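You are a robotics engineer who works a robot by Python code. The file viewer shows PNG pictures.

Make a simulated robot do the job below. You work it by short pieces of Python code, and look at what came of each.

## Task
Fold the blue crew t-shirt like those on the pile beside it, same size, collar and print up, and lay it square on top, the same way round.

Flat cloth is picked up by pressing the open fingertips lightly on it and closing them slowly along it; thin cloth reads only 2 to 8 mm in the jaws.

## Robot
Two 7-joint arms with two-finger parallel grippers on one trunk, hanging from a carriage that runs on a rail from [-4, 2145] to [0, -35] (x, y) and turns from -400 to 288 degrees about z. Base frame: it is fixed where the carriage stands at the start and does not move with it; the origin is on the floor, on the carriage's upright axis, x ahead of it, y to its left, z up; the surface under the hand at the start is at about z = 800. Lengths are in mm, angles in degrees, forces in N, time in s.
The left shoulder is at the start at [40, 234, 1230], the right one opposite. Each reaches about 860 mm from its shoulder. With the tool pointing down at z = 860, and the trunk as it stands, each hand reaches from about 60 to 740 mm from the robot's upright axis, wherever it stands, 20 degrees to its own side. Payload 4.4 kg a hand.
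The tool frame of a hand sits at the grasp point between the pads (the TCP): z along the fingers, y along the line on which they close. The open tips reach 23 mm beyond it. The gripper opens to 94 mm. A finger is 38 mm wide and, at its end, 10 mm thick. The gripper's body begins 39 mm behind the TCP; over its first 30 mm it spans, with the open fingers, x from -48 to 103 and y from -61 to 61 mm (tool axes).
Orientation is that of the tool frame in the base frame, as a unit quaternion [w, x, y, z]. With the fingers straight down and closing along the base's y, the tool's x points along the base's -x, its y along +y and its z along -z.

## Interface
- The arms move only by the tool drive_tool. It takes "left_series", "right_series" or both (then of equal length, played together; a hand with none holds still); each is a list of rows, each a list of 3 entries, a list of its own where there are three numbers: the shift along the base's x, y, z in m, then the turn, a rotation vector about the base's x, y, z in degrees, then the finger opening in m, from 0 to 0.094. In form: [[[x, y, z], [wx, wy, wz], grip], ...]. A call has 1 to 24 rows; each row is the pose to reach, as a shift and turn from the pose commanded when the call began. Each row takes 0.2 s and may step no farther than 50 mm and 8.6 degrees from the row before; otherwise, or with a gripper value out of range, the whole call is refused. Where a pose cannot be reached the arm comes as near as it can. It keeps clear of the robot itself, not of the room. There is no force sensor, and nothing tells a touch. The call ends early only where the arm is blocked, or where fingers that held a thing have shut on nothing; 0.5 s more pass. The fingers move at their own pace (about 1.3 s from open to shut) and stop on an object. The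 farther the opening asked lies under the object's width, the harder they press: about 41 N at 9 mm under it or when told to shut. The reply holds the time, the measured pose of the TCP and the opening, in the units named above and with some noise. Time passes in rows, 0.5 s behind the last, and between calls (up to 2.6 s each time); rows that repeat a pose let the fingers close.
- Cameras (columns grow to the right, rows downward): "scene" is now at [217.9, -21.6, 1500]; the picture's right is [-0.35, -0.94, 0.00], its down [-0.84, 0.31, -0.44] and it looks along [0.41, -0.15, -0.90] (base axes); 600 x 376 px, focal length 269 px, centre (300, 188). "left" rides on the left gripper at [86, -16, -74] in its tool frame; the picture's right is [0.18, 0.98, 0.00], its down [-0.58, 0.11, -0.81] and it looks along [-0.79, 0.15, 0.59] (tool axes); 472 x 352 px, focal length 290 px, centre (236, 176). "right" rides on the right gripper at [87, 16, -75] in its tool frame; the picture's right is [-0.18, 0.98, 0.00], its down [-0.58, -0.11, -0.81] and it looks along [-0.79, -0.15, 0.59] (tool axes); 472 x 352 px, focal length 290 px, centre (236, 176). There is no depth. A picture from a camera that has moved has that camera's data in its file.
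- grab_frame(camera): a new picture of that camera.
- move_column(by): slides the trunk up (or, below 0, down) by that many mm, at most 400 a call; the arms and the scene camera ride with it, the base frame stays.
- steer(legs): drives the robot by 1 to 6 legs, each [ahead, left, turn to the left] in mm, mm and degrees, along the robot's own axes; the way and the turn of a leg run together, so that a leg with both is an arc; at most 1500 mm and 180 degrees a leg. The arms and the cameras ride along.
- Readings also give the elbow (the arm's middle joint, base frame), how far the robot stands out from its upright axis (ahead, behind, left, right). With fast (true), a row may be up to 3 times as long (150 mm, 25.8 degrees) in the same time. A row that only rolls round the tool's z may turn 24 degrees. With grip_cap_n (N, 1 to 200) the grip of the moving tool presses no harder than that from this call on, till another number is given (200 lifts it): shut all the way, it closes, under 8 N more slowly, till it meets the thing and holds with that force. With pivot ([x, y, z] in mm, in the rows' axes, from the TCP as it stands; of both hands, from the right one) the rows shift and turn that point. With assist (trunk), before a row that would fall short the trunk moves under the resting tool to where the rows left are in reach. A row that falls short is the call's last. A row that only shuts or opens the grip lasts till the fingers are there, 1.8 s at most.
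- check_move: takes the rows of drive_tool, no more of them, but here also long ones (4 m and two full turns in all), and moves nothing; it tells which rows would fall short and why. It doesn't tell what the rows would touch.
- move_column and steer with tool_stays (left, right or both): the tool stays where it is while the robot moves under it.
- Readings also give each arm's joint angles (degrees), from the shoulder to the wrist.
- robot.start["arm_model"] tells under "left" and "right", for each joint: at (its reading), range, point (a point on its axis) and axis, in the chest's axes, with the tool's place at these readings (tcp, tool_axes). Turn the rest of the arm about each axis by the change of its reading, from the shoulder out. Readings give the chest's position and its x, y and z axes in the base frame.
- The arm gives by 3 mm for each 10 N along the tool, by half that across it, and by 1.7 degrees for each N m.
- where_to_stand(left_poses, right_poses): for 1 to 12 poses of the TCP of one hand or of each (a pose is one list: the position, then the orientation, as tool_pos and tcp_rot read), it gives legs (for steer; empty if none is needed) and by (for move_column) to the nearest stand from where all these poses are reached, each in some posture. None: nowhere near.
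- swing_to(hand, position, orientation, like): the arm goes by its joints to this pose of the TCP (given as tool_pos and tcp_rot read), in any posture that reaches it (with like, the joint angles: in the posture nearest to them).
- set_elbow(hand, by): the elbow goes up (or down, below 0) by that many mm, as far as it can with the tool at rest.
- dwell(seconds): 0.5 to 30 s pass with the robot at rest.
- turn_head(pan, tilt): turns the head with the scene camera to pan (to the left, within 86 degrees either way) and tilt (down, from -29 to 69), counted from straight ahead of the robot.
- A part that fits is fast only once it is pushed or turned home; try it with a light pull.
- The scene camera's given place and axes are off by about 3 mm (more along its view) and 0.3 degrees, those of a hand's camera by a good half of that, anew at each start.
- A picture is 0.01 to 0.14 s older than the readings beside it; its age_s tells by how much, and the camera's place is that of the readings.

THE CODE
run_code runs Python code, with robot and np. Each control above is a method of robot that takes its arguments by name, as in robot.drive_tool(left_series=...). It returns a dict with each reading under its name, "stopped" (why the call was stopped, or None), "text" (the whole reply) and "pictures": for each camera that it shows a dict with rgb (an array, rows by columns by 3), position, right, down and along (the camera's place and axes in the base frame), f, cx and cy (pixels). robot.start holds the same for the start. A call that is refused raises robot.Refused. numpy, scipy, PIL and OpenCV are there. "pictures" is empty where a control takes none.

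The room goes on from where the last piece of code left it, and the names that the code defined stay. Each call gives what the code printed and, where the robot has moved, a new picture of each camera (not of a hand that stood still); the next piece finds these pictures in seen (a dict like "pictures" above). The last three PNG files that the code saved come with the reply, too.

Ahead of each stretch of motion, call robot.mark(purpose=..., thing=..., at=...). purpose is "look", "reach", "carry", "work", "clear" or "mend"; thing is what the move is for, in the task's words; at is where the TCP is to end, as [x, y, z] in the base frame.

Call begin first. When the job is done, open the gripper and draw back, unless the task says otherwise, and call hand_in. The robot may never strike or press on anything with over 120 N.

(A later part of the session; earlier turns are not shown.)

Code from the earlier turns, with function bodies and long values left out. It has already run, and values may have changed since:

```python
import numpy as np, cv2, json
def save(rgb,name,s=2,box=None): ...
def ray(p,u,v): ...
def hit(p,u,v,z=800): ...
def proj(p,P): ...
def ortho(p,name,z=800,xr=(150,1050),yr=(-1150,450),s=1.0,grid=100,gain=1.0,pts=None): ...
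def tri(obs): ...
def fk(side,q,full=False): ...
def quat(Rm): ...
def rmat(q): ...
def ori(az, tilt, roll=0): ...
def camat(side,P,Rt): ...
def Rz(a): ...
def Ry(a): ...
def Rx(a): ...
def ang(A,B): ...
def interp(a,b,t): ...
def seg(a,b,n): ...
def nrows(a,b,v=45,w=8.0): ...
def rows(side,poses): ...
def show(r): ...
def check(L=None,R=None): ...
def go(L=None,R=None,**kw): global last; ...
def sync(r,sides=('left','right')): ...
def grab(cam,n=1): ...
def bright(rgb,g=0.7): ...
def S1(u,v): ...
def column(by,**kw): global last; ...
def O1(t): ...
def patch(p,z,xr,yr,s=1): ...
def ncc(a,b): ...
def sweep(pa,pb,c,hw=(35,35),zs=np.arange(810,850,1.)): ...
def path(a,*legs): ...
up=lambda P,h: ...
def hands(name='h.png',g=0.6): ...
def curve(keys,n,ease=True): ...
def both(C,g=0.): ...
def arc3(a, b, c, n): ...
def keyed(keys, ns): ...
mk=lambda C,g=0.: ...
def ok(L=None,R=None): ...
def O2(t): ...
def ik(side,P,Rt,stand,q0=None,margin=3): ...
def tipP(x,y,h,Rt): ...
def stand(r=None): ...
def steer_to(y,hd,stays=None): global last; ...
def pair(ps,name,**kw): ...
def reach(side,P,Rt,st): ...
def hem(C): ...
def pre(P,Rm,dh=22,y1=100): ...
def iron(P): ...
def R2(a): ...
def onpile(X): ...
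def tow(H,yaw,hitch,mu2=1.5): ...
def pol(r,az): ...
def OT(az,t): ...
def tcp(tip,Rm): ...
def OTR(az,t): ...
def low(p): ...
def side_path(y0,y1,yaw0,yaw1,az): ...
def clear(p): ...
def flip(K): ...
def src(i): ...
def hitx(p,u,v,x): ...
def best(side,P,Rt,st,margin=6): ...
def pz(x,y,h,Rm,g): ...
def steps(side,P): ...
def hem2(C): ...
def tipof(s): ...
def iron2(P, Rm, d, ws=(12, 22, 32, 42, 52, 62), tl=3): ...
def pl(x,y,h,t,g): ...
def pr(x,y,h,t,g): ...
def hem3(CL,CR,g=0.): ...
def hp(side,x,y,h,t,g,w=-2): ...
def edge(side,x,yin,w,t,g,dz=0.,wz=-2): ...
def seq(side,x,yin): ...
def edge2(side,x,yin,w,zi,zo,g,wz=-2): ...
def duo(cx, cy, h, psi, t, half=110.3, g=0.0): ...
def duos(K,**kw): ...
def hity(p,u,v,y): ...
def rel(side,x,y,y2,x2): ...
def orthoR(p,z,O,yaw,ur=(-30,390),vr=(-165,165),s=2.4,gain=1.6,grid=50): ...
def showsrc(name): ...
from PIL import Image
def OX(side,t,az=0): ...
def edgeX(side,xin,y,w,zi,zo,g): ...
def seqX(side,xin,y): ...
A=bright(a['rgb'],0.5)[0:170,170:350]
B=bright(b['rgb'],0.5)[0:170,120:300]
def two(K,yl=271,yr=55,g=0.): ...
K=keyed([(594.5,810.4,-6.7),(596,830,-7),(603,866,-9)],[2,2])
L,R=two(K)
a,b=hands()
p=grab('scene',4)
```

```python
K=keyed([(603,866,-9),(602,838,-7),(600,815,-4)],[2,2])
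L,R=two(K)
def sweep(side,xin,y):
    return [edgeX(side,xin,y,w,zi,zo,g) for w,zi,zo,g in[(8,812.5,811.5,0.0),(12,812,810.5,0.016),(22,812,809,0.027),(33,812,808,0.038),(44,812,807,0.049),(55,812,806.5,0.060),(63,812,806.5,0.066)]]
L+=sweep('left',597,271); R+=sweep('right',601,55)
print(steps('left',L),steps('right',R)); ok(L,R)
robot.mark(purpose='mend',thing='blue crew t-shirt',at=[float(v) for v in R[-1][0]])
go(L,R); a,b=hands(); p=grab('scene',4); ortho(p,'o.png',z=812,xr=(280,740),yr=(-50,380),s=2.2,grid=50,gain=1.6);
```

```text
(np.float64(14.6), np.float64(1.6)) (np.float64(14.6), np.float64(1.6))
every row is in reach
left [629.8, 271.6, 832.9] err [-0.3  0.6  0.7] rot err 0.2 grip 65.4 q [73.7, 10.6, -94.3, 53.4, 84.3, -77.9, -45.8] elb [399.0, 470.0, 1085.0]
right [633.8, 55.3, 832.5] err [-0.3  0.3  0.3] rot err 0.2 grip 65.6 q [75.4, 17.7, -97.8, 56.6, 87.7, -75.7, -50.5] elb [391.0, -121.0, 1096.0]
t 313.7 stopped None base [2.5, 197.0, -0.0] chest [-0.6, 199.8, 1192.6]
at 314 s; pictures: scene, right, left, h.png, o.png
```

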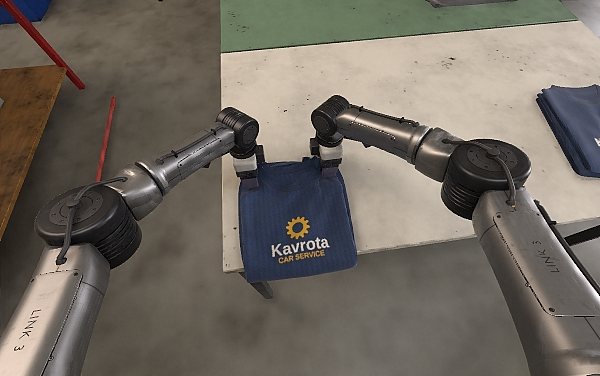

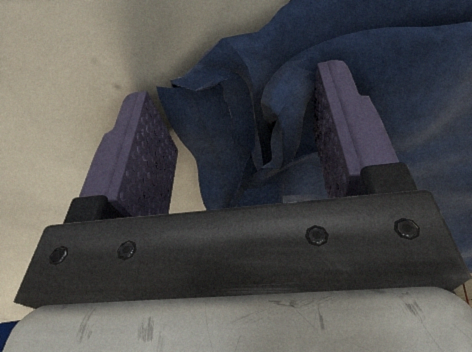

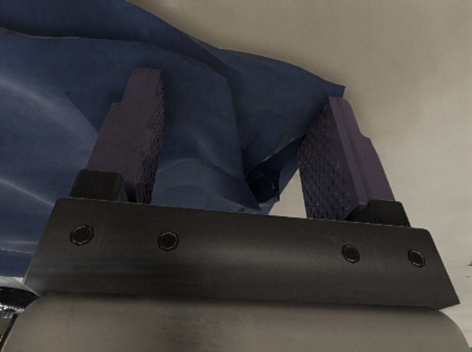

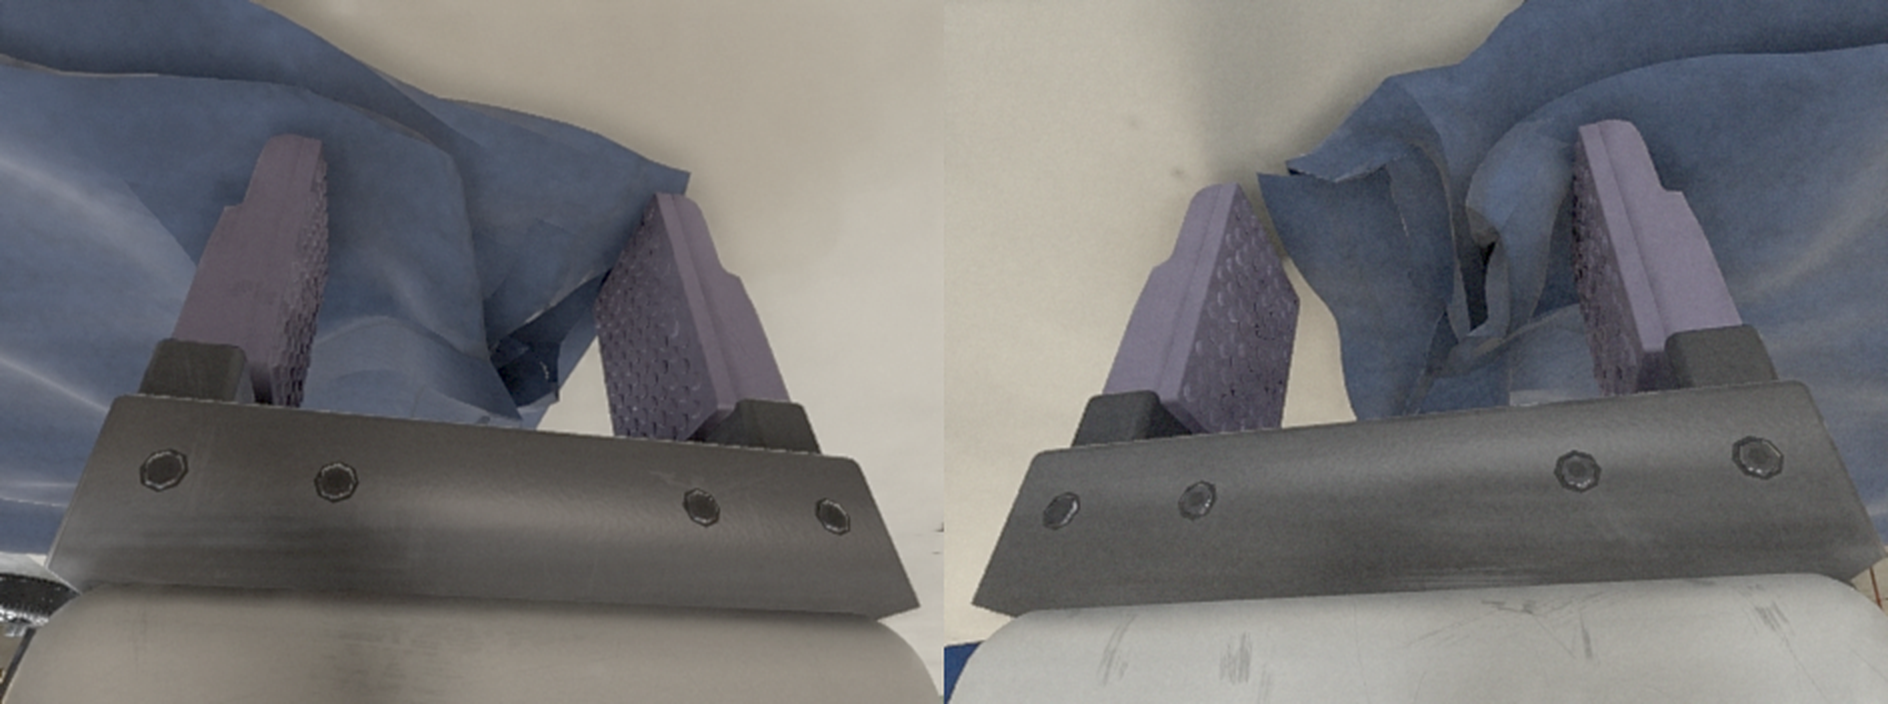

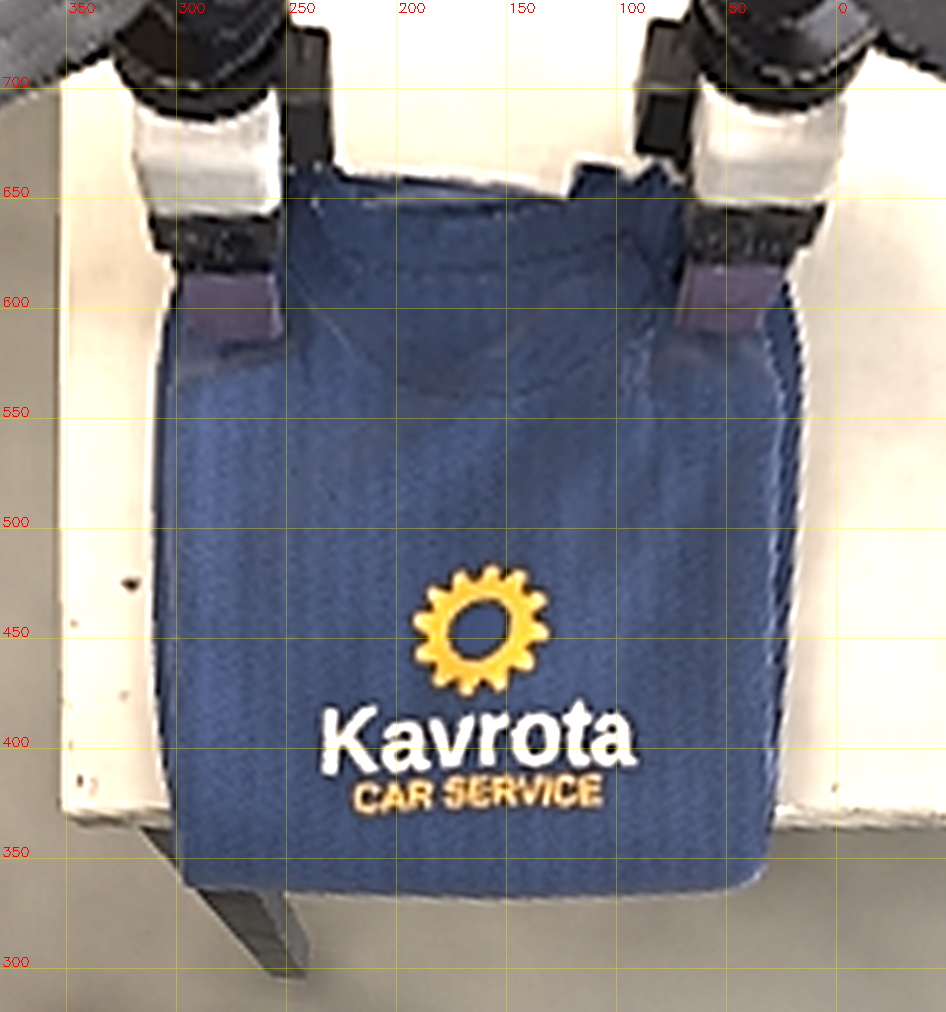

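```python
a=grab('left',8); b=grab('right',8)
A=bright(a['rgb'],0.5)[0:220,130:380]; B=bright(b['rgb'],0.5)[0:220,110:360]
Image.fromarray(np.hstack([A,B])).resize((2000,880),Image.LANCZOS).save('z.png')
print(np.round(a['position']),np.round(b['position']))
for nm,p,uv,ys in[('L corner',a,(226,77),(302,297,292)),('L seam',a,(245,174),(255,250,245,240)),('L collar tip',a,(261,209),(238,233,228)),
                  ('R corner',b,(262,103),(25,30,35,40)),('R lip top',b,(256,171),(55,65,75)),('R ridge',b,(252,95),(25,32,40)),('R ridge2',b,(256,140),(45,55,65)),('R collar tip',b,(241,185),(80,90,100))]:
    print(nm,[np.round(hity(p,*uv,y)) for y in ys])
```

```text
[619. 358. 908.] [622. -32. 907.]
L corner [array([620., 302., 826.]), array([620., 297., 819.]), array([620., 292., 812.])]
L seam [array([637., 255., 827.]), array([638., 250., 823.]), array([638., 245., 820.]), array([639., 240., 816.])]
L collar tip [array([649., 238., 834.]), array([650., 233., 831.]), array([651., 228., 828.])]
R corner [array([620.,  25., 839.]), array([620.,  30., 833.]), array([619.,  35., 827.]), array([619.,  40., 821.])]
R lip top [array([626.,  55., 841.]), array([626.,  65., 833.]), array([626.,  75., 826.])]
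R ridge [array([622.,  25., 835.]), array([622.,  32., 826.]), array([622.,  40., 816.])]
R ridge2 [array([624.,  45., 835.]), array([624.,  55., 825.]), array([624.,  65., 816.])]
R collar tip [array([635.,  80., 828.]), array([636.,  90., 821.]), array([637., 100., 814.])]
at 314 s; pictures: z.png
```

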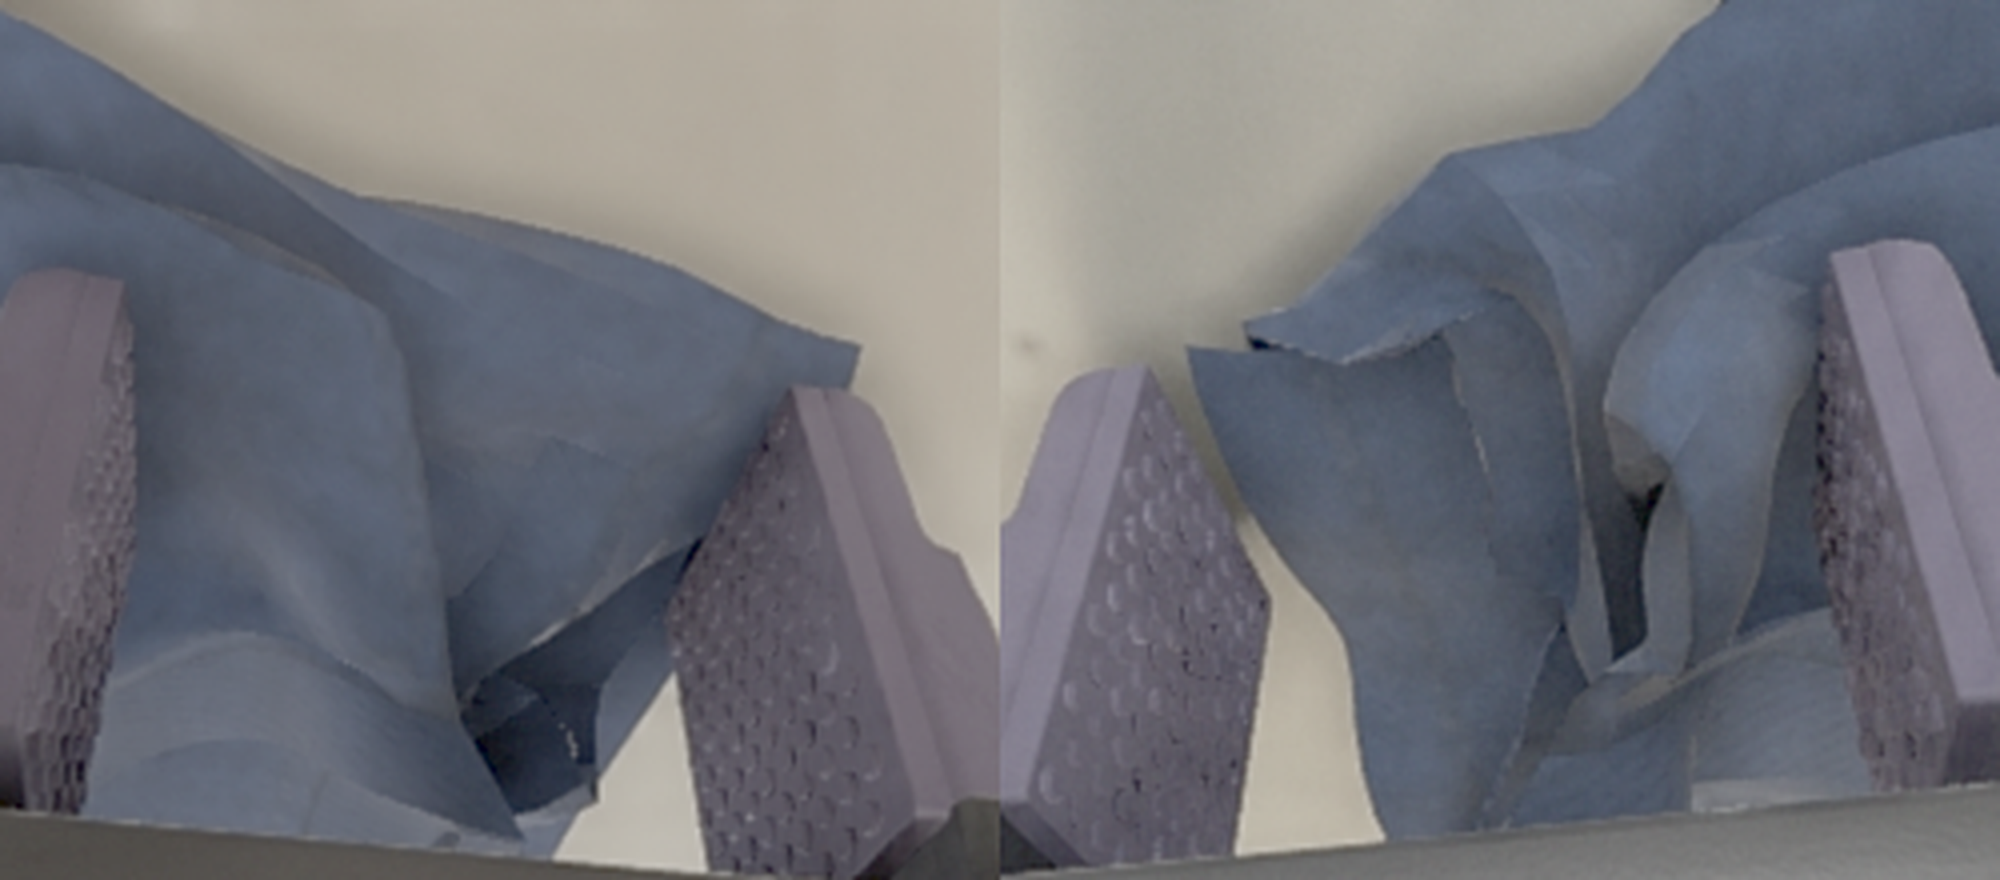

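```python
R=[edgeX('right',xin,54,w,zi,zo,g) for xin,w,zi,zo,g in[(601,62,824,821,0.056),(599,52,840,839,0.036),(597,36,846,845,0.025),(596,25,840,838,0.025),(596,25,826,823,0.025),(596,25,816,811.5,0.025),(596,25,812.5,807,0.025),
  (596,27,812.3,806,0.034),(596,36,812.3,805,0.044),(596,46,812.3,804.3,0.054),(596,56,812.3,803.8,0.063),(596,64,812.3,803.5,0.070),(596,70,812.3,803.5,0.070)]]
print(steps('right',R)); ok(None,R)
robot.mark(purpose='mend',thing='blue crew t-shirt',at=[float(v) for v in R[-1][0]])
go(None,R); a,b=hands()
```

```text
(np.float64(18.6), np.float64(2.5))
every row is in reach
left [630.1, 271.8, 833.1] err [-0.   0.8  0.9] rot err 0.1 grip 65.4 q [73.7, 10.7, -94.3, 53.6, 84.2, -77.8, -45.7] elb [399.0, 471.0, 1085.0]
right [633.9, 55.2, 834.1] err [0.6 1.2 3.3] rot err 0.4 grip 69.9 q [75.4, 17.2, -97.7, 55.1, 89.4, -77.0, -52.0] elb [392.0, -118.0, 1096.0]
t 316.7 stopped None base [2.5, 197.0, -0.0] chest [-0.2, 199.7, 1192.6]
at 317 s; pictures: scene, right, h.png
```

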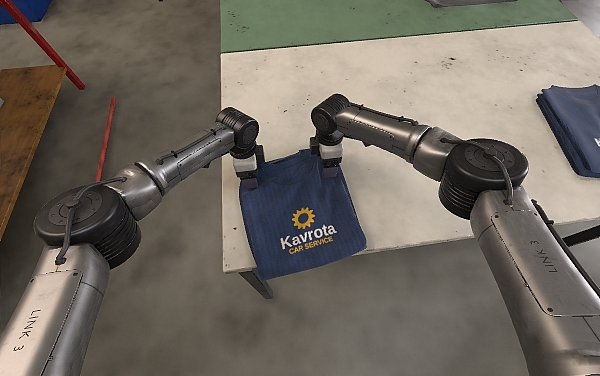

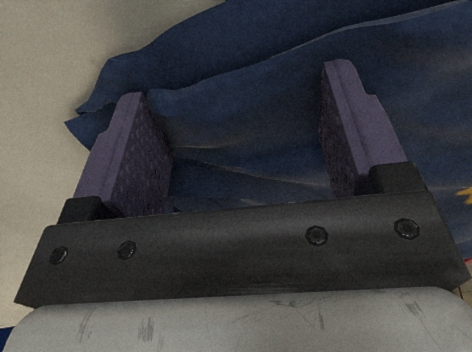

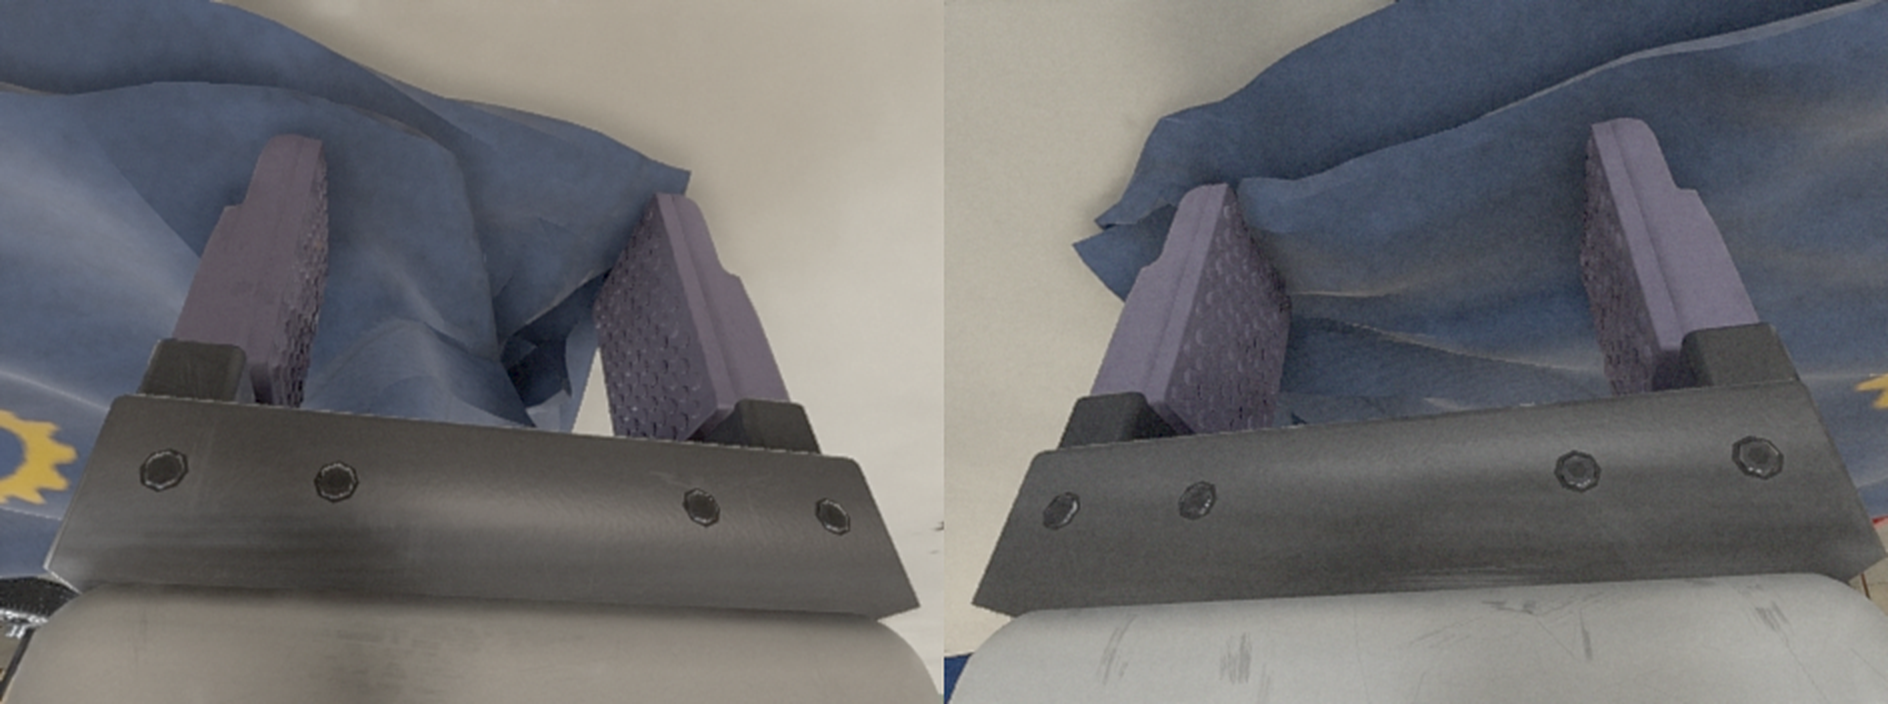

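```python
p=grab('scene',6); ortho(p,'o.png',z=812,xr=(280,760),yr=(-80,380),s=2.2,grid=50,gain=1.6);
b=grab('right',6); ortho(b,'oR.png',z=810,xr=(560,730),yr=(-10,160),s=4.5,grid=20,gain=2.2);
```

```text
at 317 s; pictures: o.png, oR.png
```

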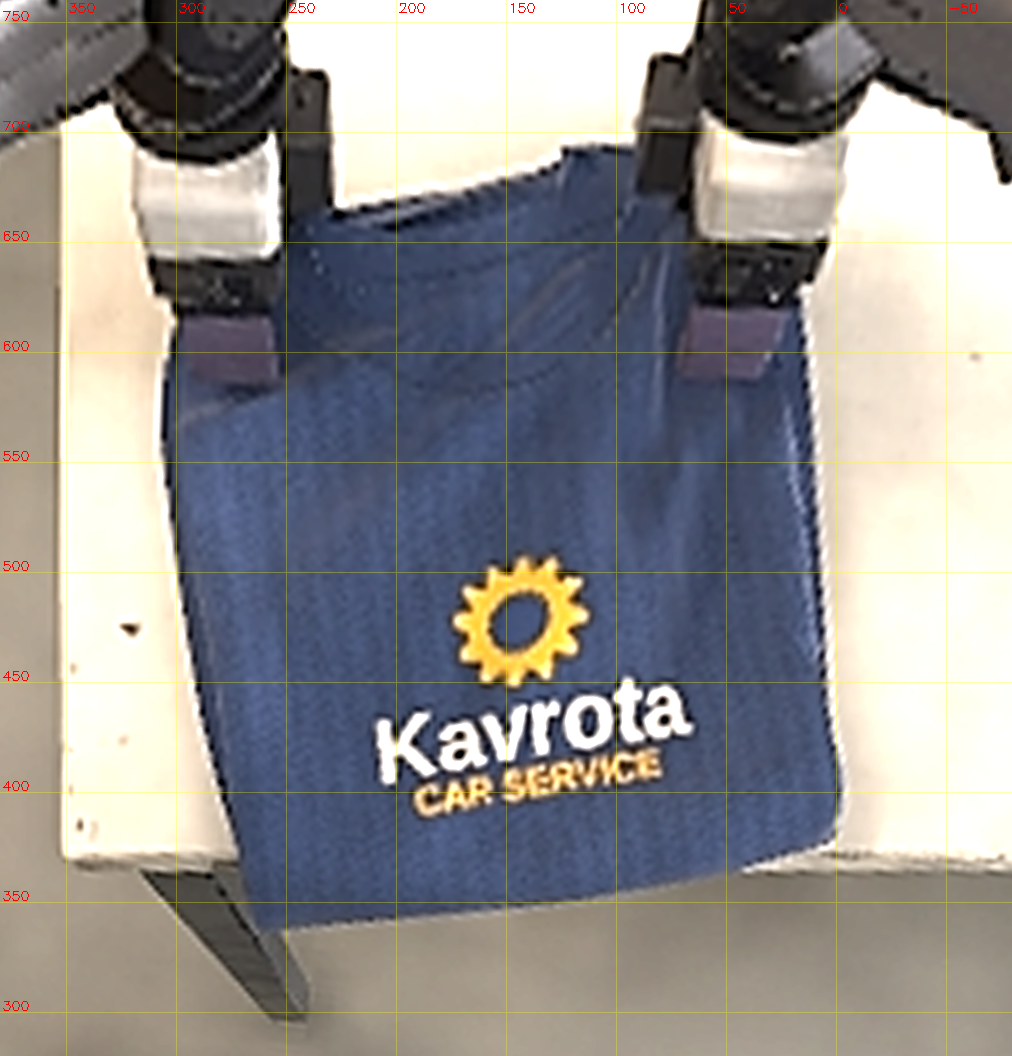

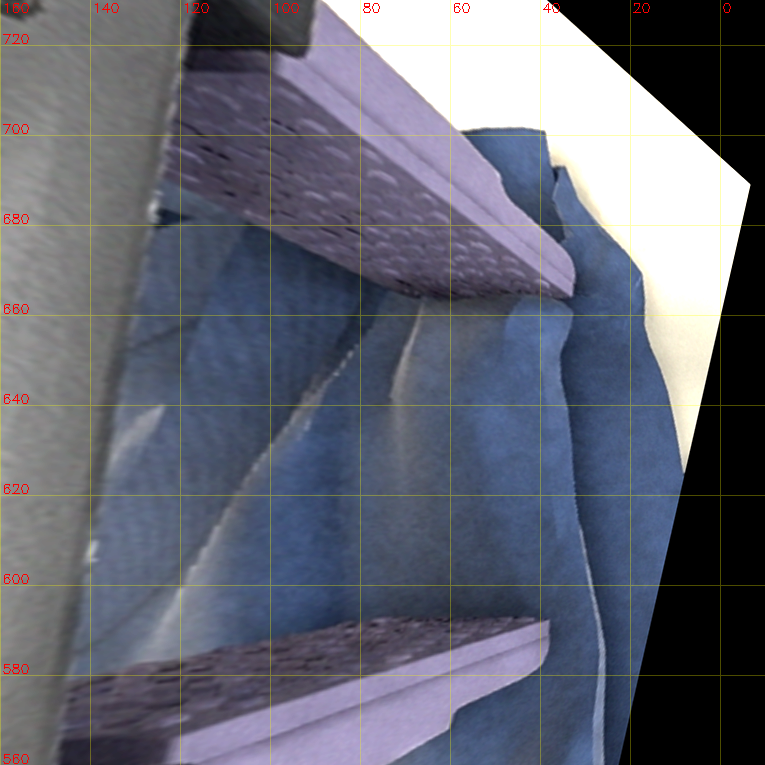

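```python
def seq2(side,x0,w0,xin,y,zs):
    out=[edgeX(side,x0,y,w0,822,819,w0/1000),edgeX(side,(x0+xin)/2,y,(w0+48)/2,838,837,0.050),edgeX(side,xin,y,48,842,842,0.048),edgeX(side,xin,y,48,830,830,0.048),edgeX(side,xin,y,48,819,819,0.048),edgeX(side,xin,y,48,zs-0.5,zs,0.048)]
    for w,g in[(45,0.040),(37,0.032),(29,0.024),(22,0.017),(15,0.),(11,0.),(9,0.)]:
        out.append(edgeX(side,xin,y,w,zs-0.5,zs,g))
    return out
L=seq2('left',597,65,579,271,814.5); R=seq2('right',596,70,611,59,814.5)
print(steps('left',L),steps('right',R)); ok(L,R)
robot.mark(purpose='mend',thing='blue crew t-shirt',at=[float(v) for v in R[-1][0]])
go(L,R); a,b=hands()
```

```text
(np.float64(21.9), np.float64(2.0)) (np.float64(17.1), np.float64(4.2))
every row is in reach
left [582.6, 271.6, 837.4] err [-0.3  0.6  0.2] rot err 0.3 grip 0.2 q [74.6, 19.0, -97.2, 75.3, 77.5, -73.8, -30.5] elb [391.0, 525.0, 1091.0]
right [615.2, 59.1, 838.3] err [0.3 0.1 1.1] rot err 0.1 grip 4.5 q [76.7, 22.7, -99.6, 69.7, 82.1, -71.0, -40.9] elb [384.0, -153.0, 1104.0]
t 320.4 stopped None base [2.5, 197.0, -0.0] chest [-0.1, 199.7, 1191.5]
at 320 s; pictures: scene, right, left, h.png
```

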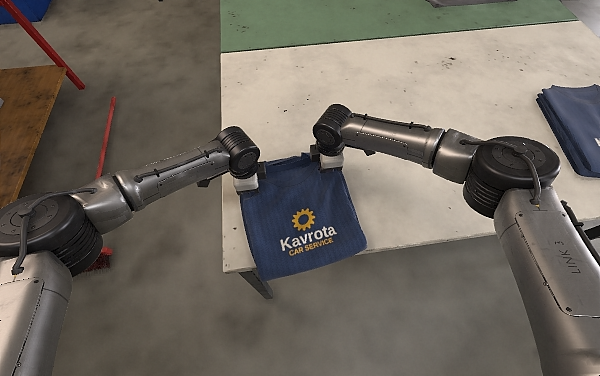

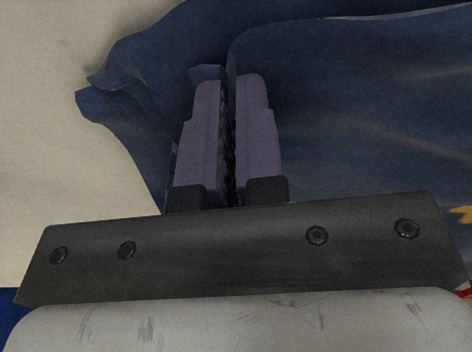

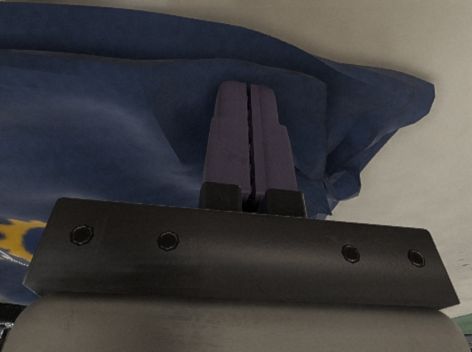

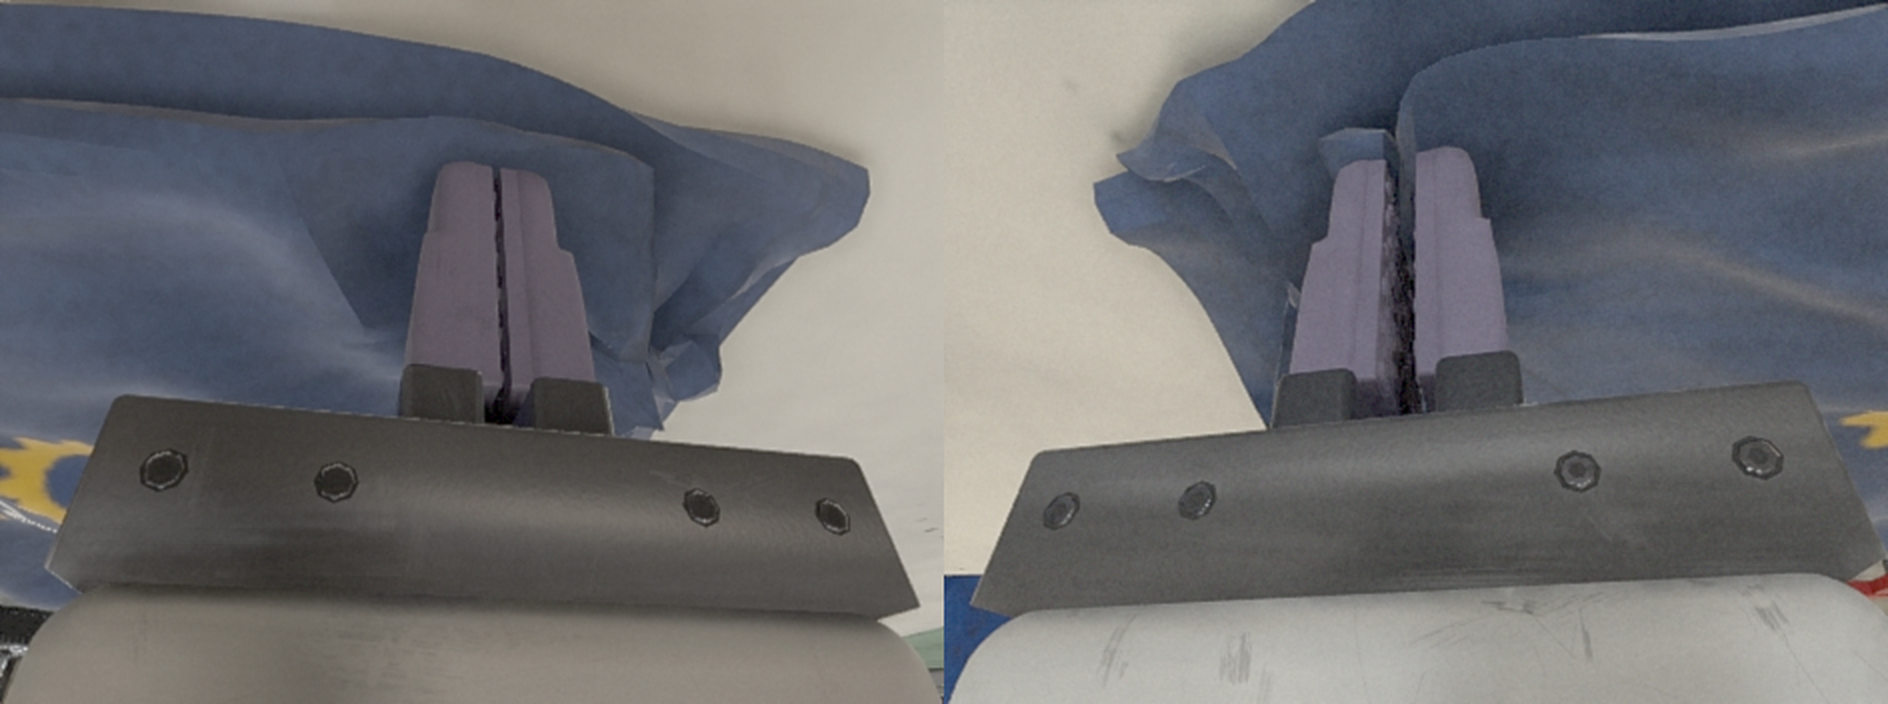

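```python
L=[edgeX('left',xin,270,w,zi,zo,g) for xin,w,zi,zo,g in[(579,6,820,820,0.016),(580,18,826,827,0.034),(581,34,826,827,0.050),(582,48,820,822,0.050),(582,50,813,815,0.050),(582,50,810.8,812.3,0.050)]]
print(steps('left',L)); ok(L)
robot.mark(purpose='mend',thing='blue crew t-shirt',at=[587,270,835])
go(L); a=grab('left',6); save(bright(a['rgb'],0.5),'z.png',3)
for nm,uv,ys in[('c',(226,77),(302,297,292))]: pass
```

```text
(np.float64(9.5), np.float64(2.0))
every row is in reach
left [605.8, 271.0, 835.4] err [-0.6  1.   0.9] rot err 0.3 grip 50.6 q [74.2, 16.3, -96.1, 68.1, 78.4, -74.0, -35.2] elb [394.0, 507.0, 1088.0]
right [615.2, 59.1, 838.4] err [0.3 0.1 1.2] rot err 0.1 grip 4.5 q [76.7, 22.7, -99.6, 69.7, 82.1, -71.0, -40.9] elb [384.0, -153.0, 1104.0]
t 322.0 stopped None base [2.5, 197.0, -0.0] chest [-0.1, 199.7, 1191.6]
at 322 s; pictures: scene, left, z.png
```

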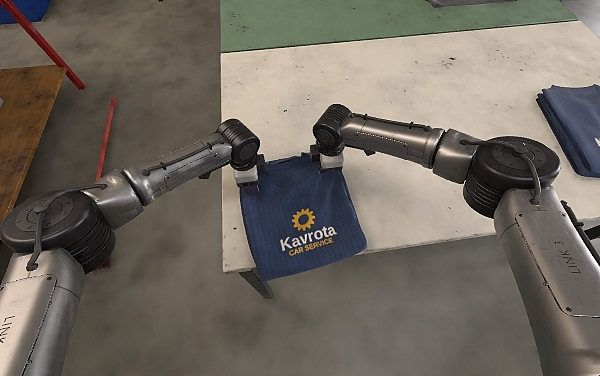

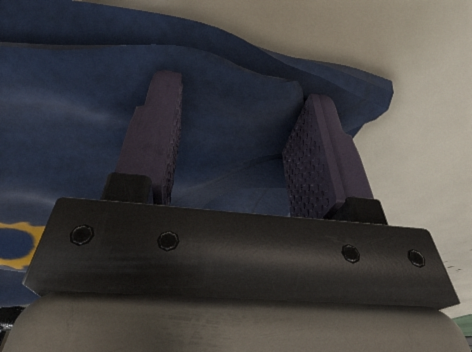

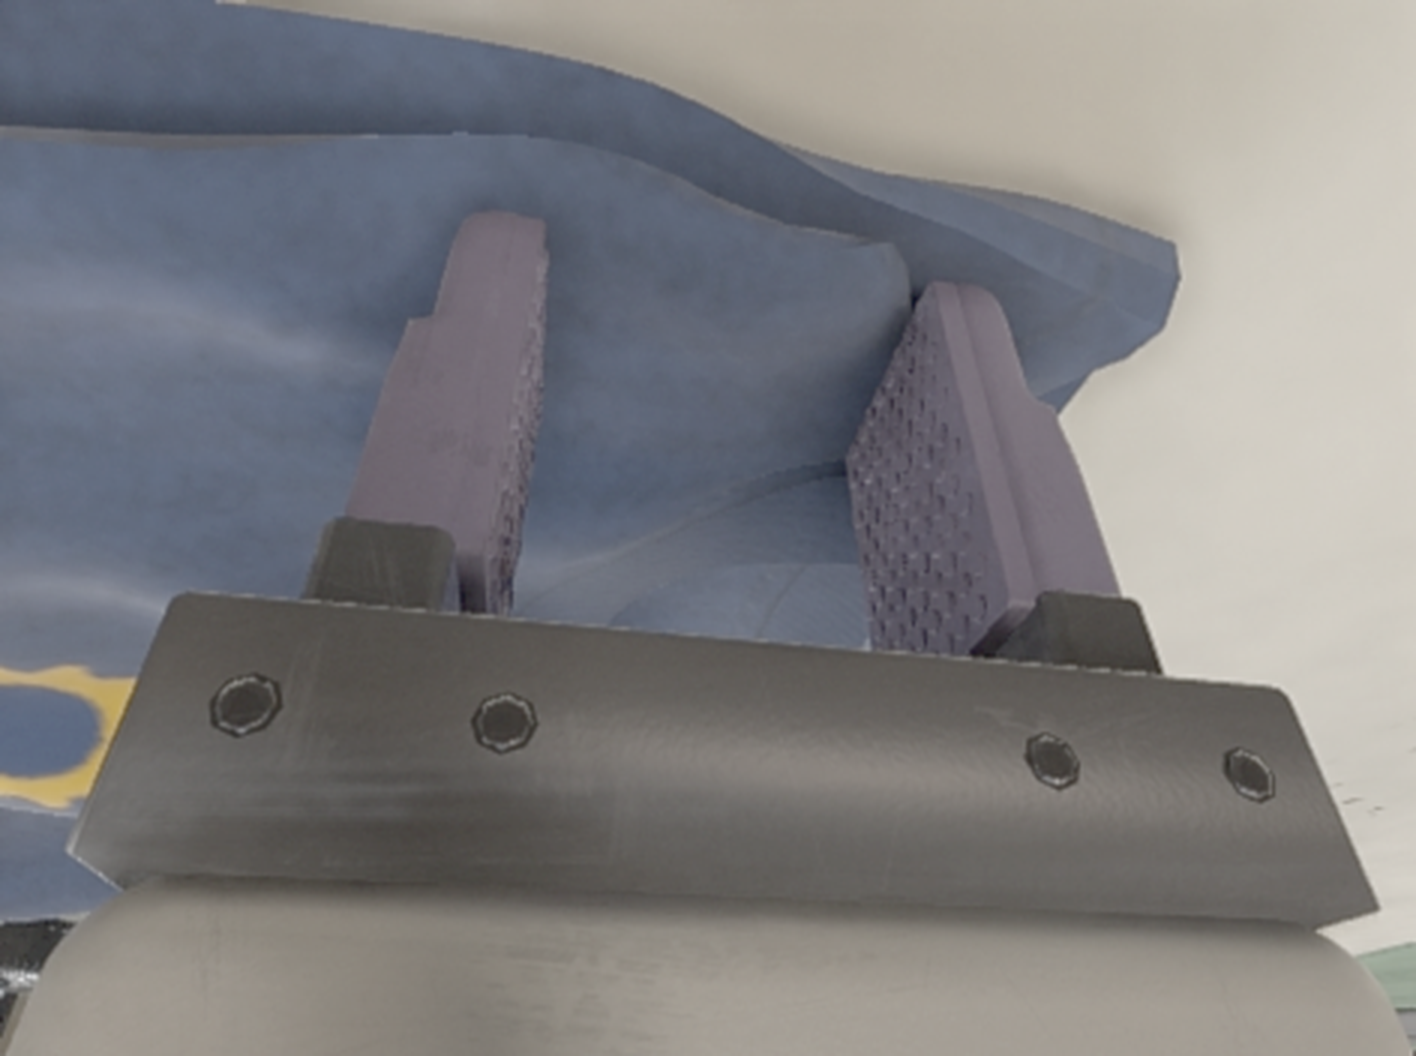

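```python
L=[edgeX('left',582,270,w,811,zo,g) for w,zo,g in[(50,811.0,0.045),(45,811,0.038),(38,811.2,0.031),(31,811.4,0.024),(24,811.6,0.017),(17,811.8,0.),(11,812,0.),(9,812,0.)]]
print(steps('left',L)); ok(L)
go(L); a=grab('left',6); save(bright(a['rgb'],0.5),'z.png',3)
```

```text
(np.float64(3.8), np.float64(1.4))
every row is in reach
left [584.4, 270.6, 835.6] err [-0.9  0.6  1.1] rot err 0.1 grip 3.7 q [74.9, 18.9, -98.2, 75.6, 76.3, -72.6, -29.5] elb [392.0, 524.0, 1093.0]
right [615.3, 59.2, 838.3] err [0.4 0.2 1.1] rot err 0.1 grip 4.5 q [76.6, 22.7, -99.6, 69.7, 82.1, -70.9, -40.9] elb [384.0, -153.0, 1104.0]
t 324.0 stopped None base [2.5, 197.0, -0.0] chest [0.0, 199.7, 1192.0]
at 324 s; pictures: scene, left, z.png
```

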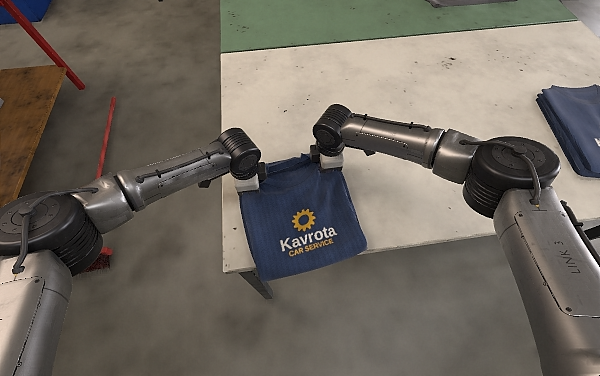

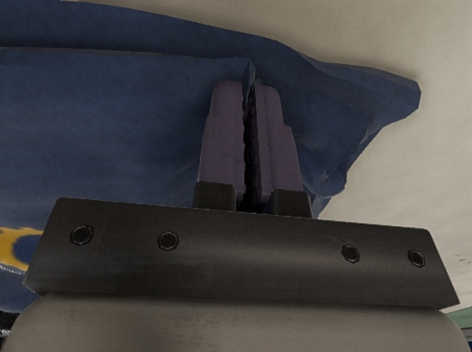

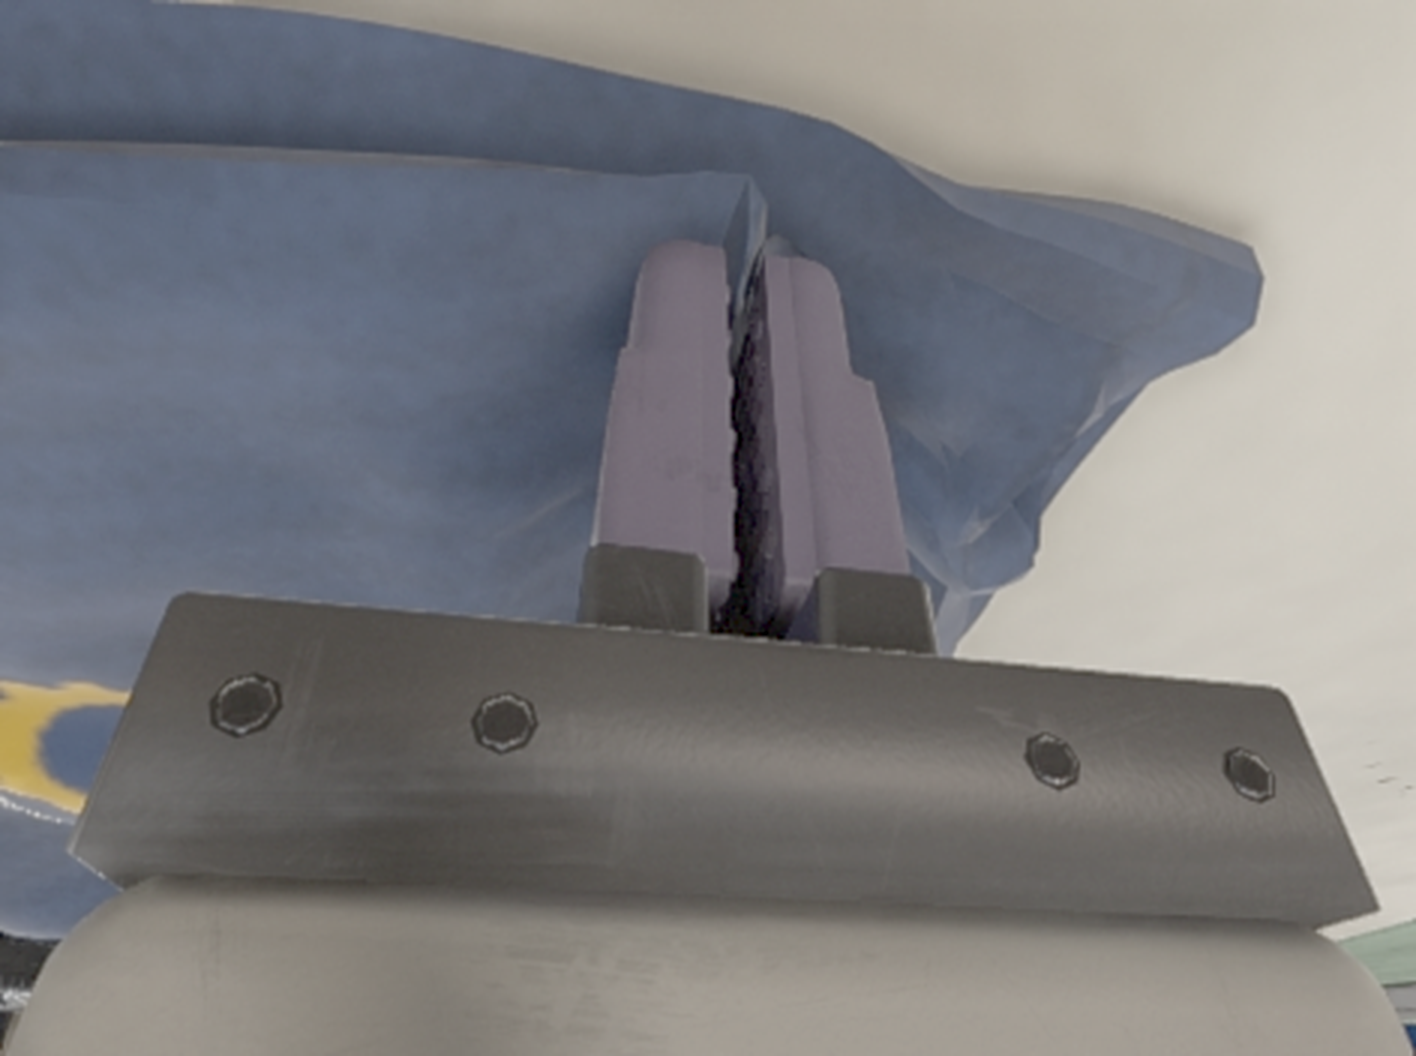

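```python
TL0=tipof('left').copy(); TR0=tipof('right').copy(); print(TL0,TR0)
dirv=np.array([np.cos(np.radians(6)),np.sin(np.radians(6)),0])
def pull(K,g=0.):
    L=[];R=[]
    for d,z,t in K:
        A=OT(0,t);B=OTR(0,t); a=TL0+d*dirv; b=TR0+d*dirv; a[2]=b[2]=z
        L.append([tcp(a,A),A,g]); R.append([tcp(b,B),B,g])
    return L,R
K=keyed([(0,813,2),(2,836,-1),(12,874,-5),(30,882,-5)],[2,2,2])
L,R=pull(K); print(steps('left',L),steps('right',R)); ok(L,R)
robot.mark(purpose='mend',thing='blue crew t-shirt',at=[670,64,838])
go(L,R); a,b=hands(); p=grab('scene',4); ortho(p,'o.png',z=812,xr=(280,760),yr=(-80,380),s=2.2,grid=50,gain=1.6);
```

```text
[586.48683298 270.         811.5       ] [615.49670996  59.         814.25      ]
(np.float64(21.4), np.float64(2.4)) (np.float64(21.4), np.float64(2.4))
every row is in reach
left [618.2, 273.6, 904.9] err [-0.1  0.5 -0. ] rot err 0.2 grip 3.5 q [79.5, 15.3, -92.8, 64.5, 87.2, -83.9, -40.1] elb [404.0, 501.0, 1123.0]
right [647.1, 62.4, 905.2] err [-0.2  0.3  0.3] rot err 0.2 grip 4.3 q [81.8, 17.6, -96.9, 57.8, 91.7, -81.9, -50.2] elb [400.0, -121.0, 1136.0]
t 326.5 stopped None base [2.5, 197.0, -0.0] chest [-0.6, 199.7, 1191.9]
at 326 s; pictures: scene, right, left, h.png, o.png
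```

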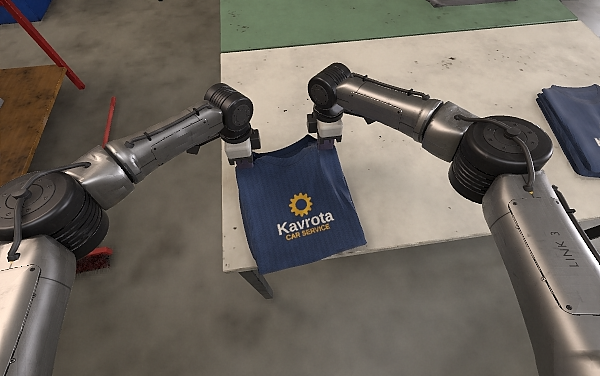

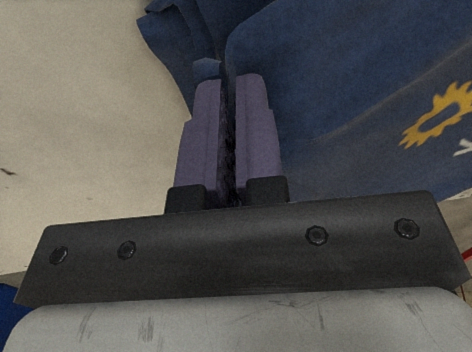

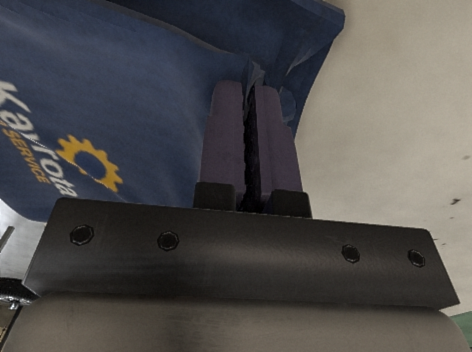

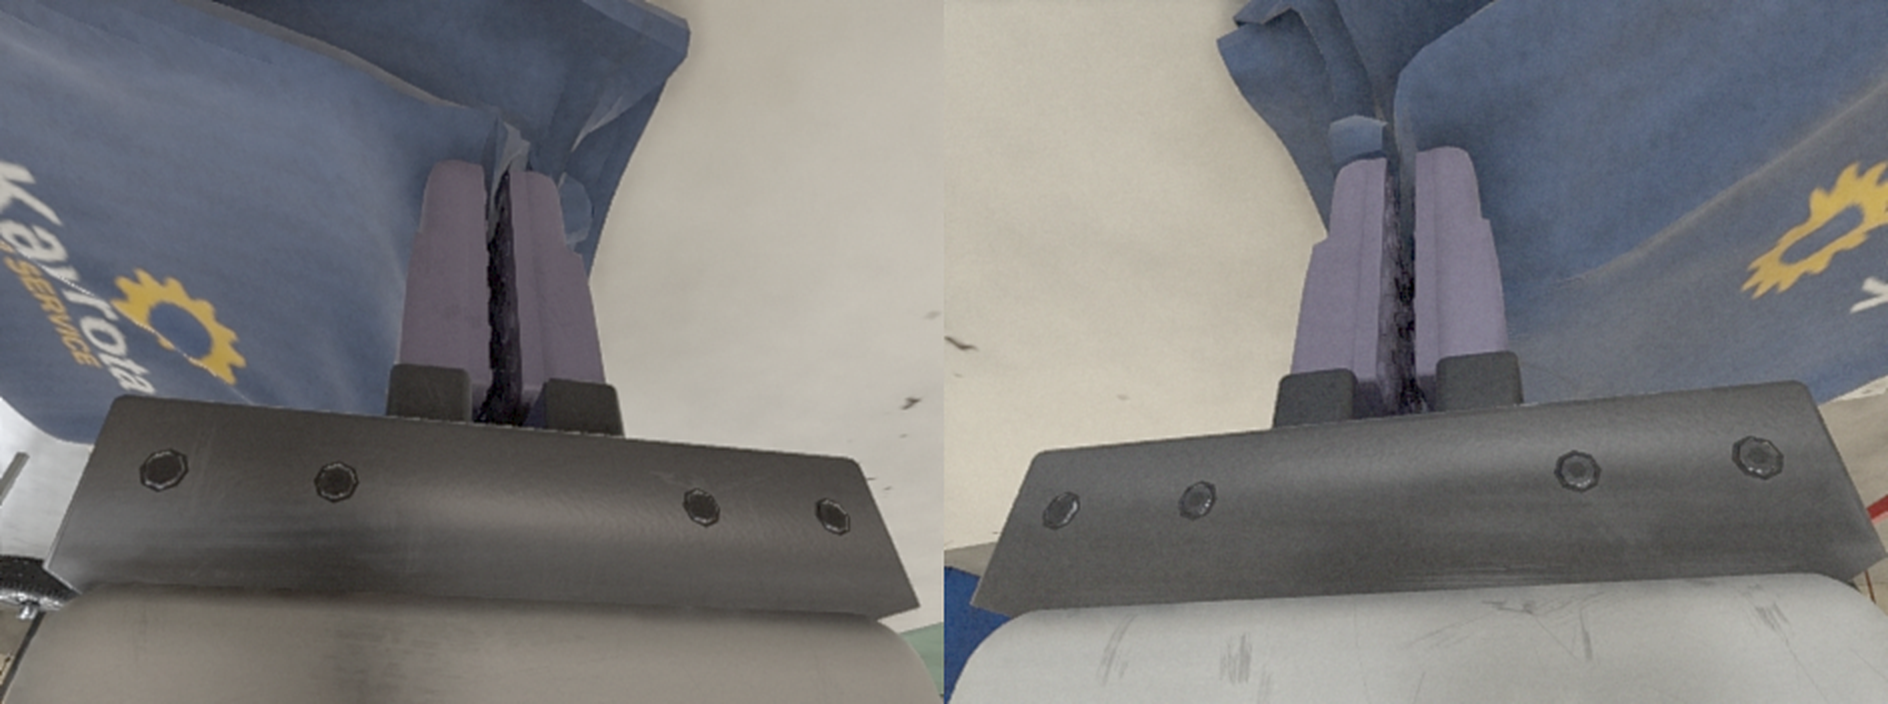

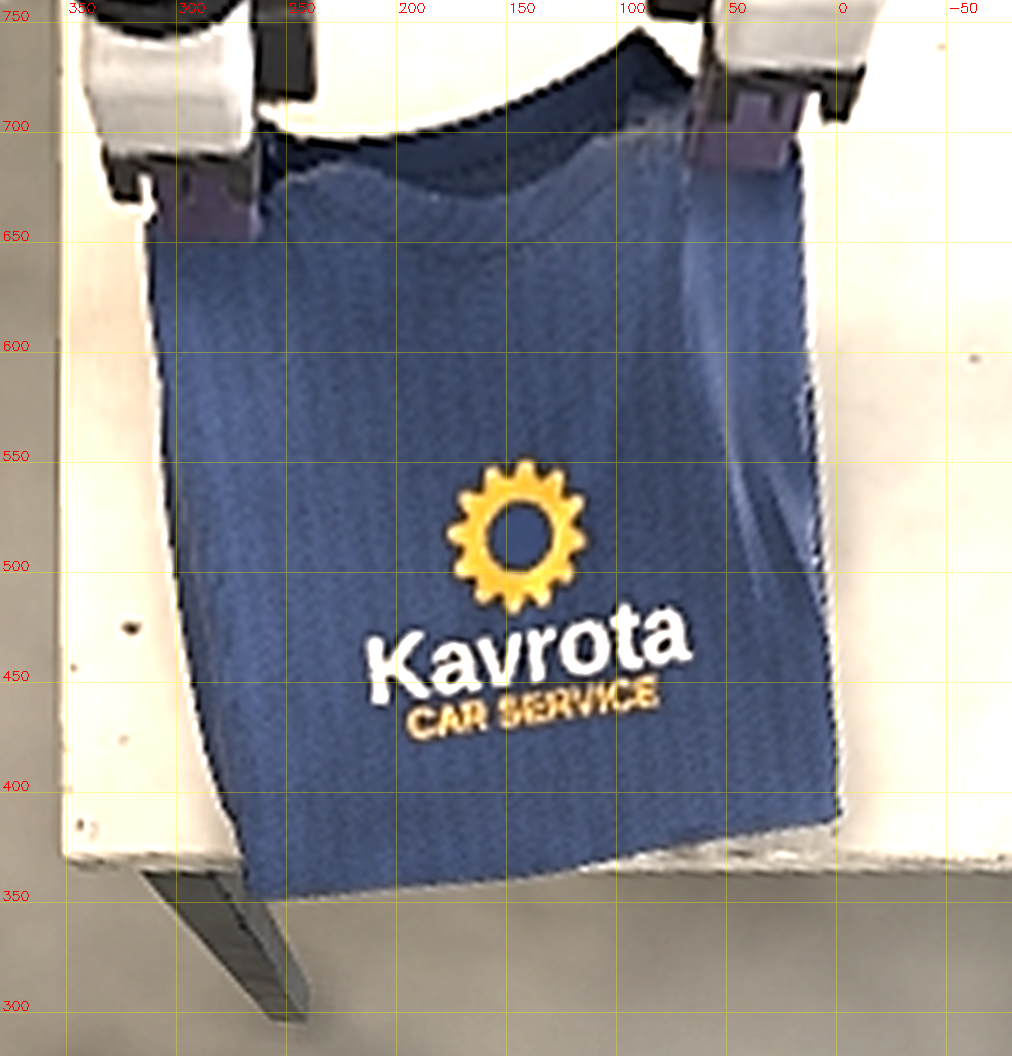

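```python
a=grab('left',2); b=grab('right',2)
print('hem corners',np.round(hit(a,344,17,806)),np.round(hit(b,137,20,810)))
K=keyed([(30,882,-5),(46,860,-3),(54,830,-1),(55,815,0)],[2,2,1])
L,R=pull(K); print(steps('left',L),steps('right',R)); ok(L,R)
go(L,R); a,b=hands(); p=grab('scene',4); ortho(p,'o.png',z=812,xr=(280,760),yr=(-80,380),s=2.2,grid=50,gain=1.6);
```

```text
hem corners [667. 295. 806.] [690.  43. 810.]
(np.float64(15.8), np.float64(1.0)) (np.float64(15.8), np.float64(1.0))
every row is in reach
left [640.9, 275.8, 839.1] err [-0.3  0.1  1.1] rot err 0.2 grip 3.5 q [75.0, 11.8, -96.0, 55.4, 82.8, -74.5, -44.2] elb [400.0, 478.0, 1092.0]
right [670.2, 64.5, 839.3] err [ 0.  -0.2  1.3] rot err 0.3 grip 4.3 q [75.9, 12.6, -97.2, 46.8, 86.7, -73.3, -54.8] elb [398.0, -88.0, 1097.0]
t 327.9 stopped None base [2.5, 197.0, -0.0] chest [-0.3, 199.6, 1191.9]
at 328 s; pictures: scene, right, left, h.png, o.png
```

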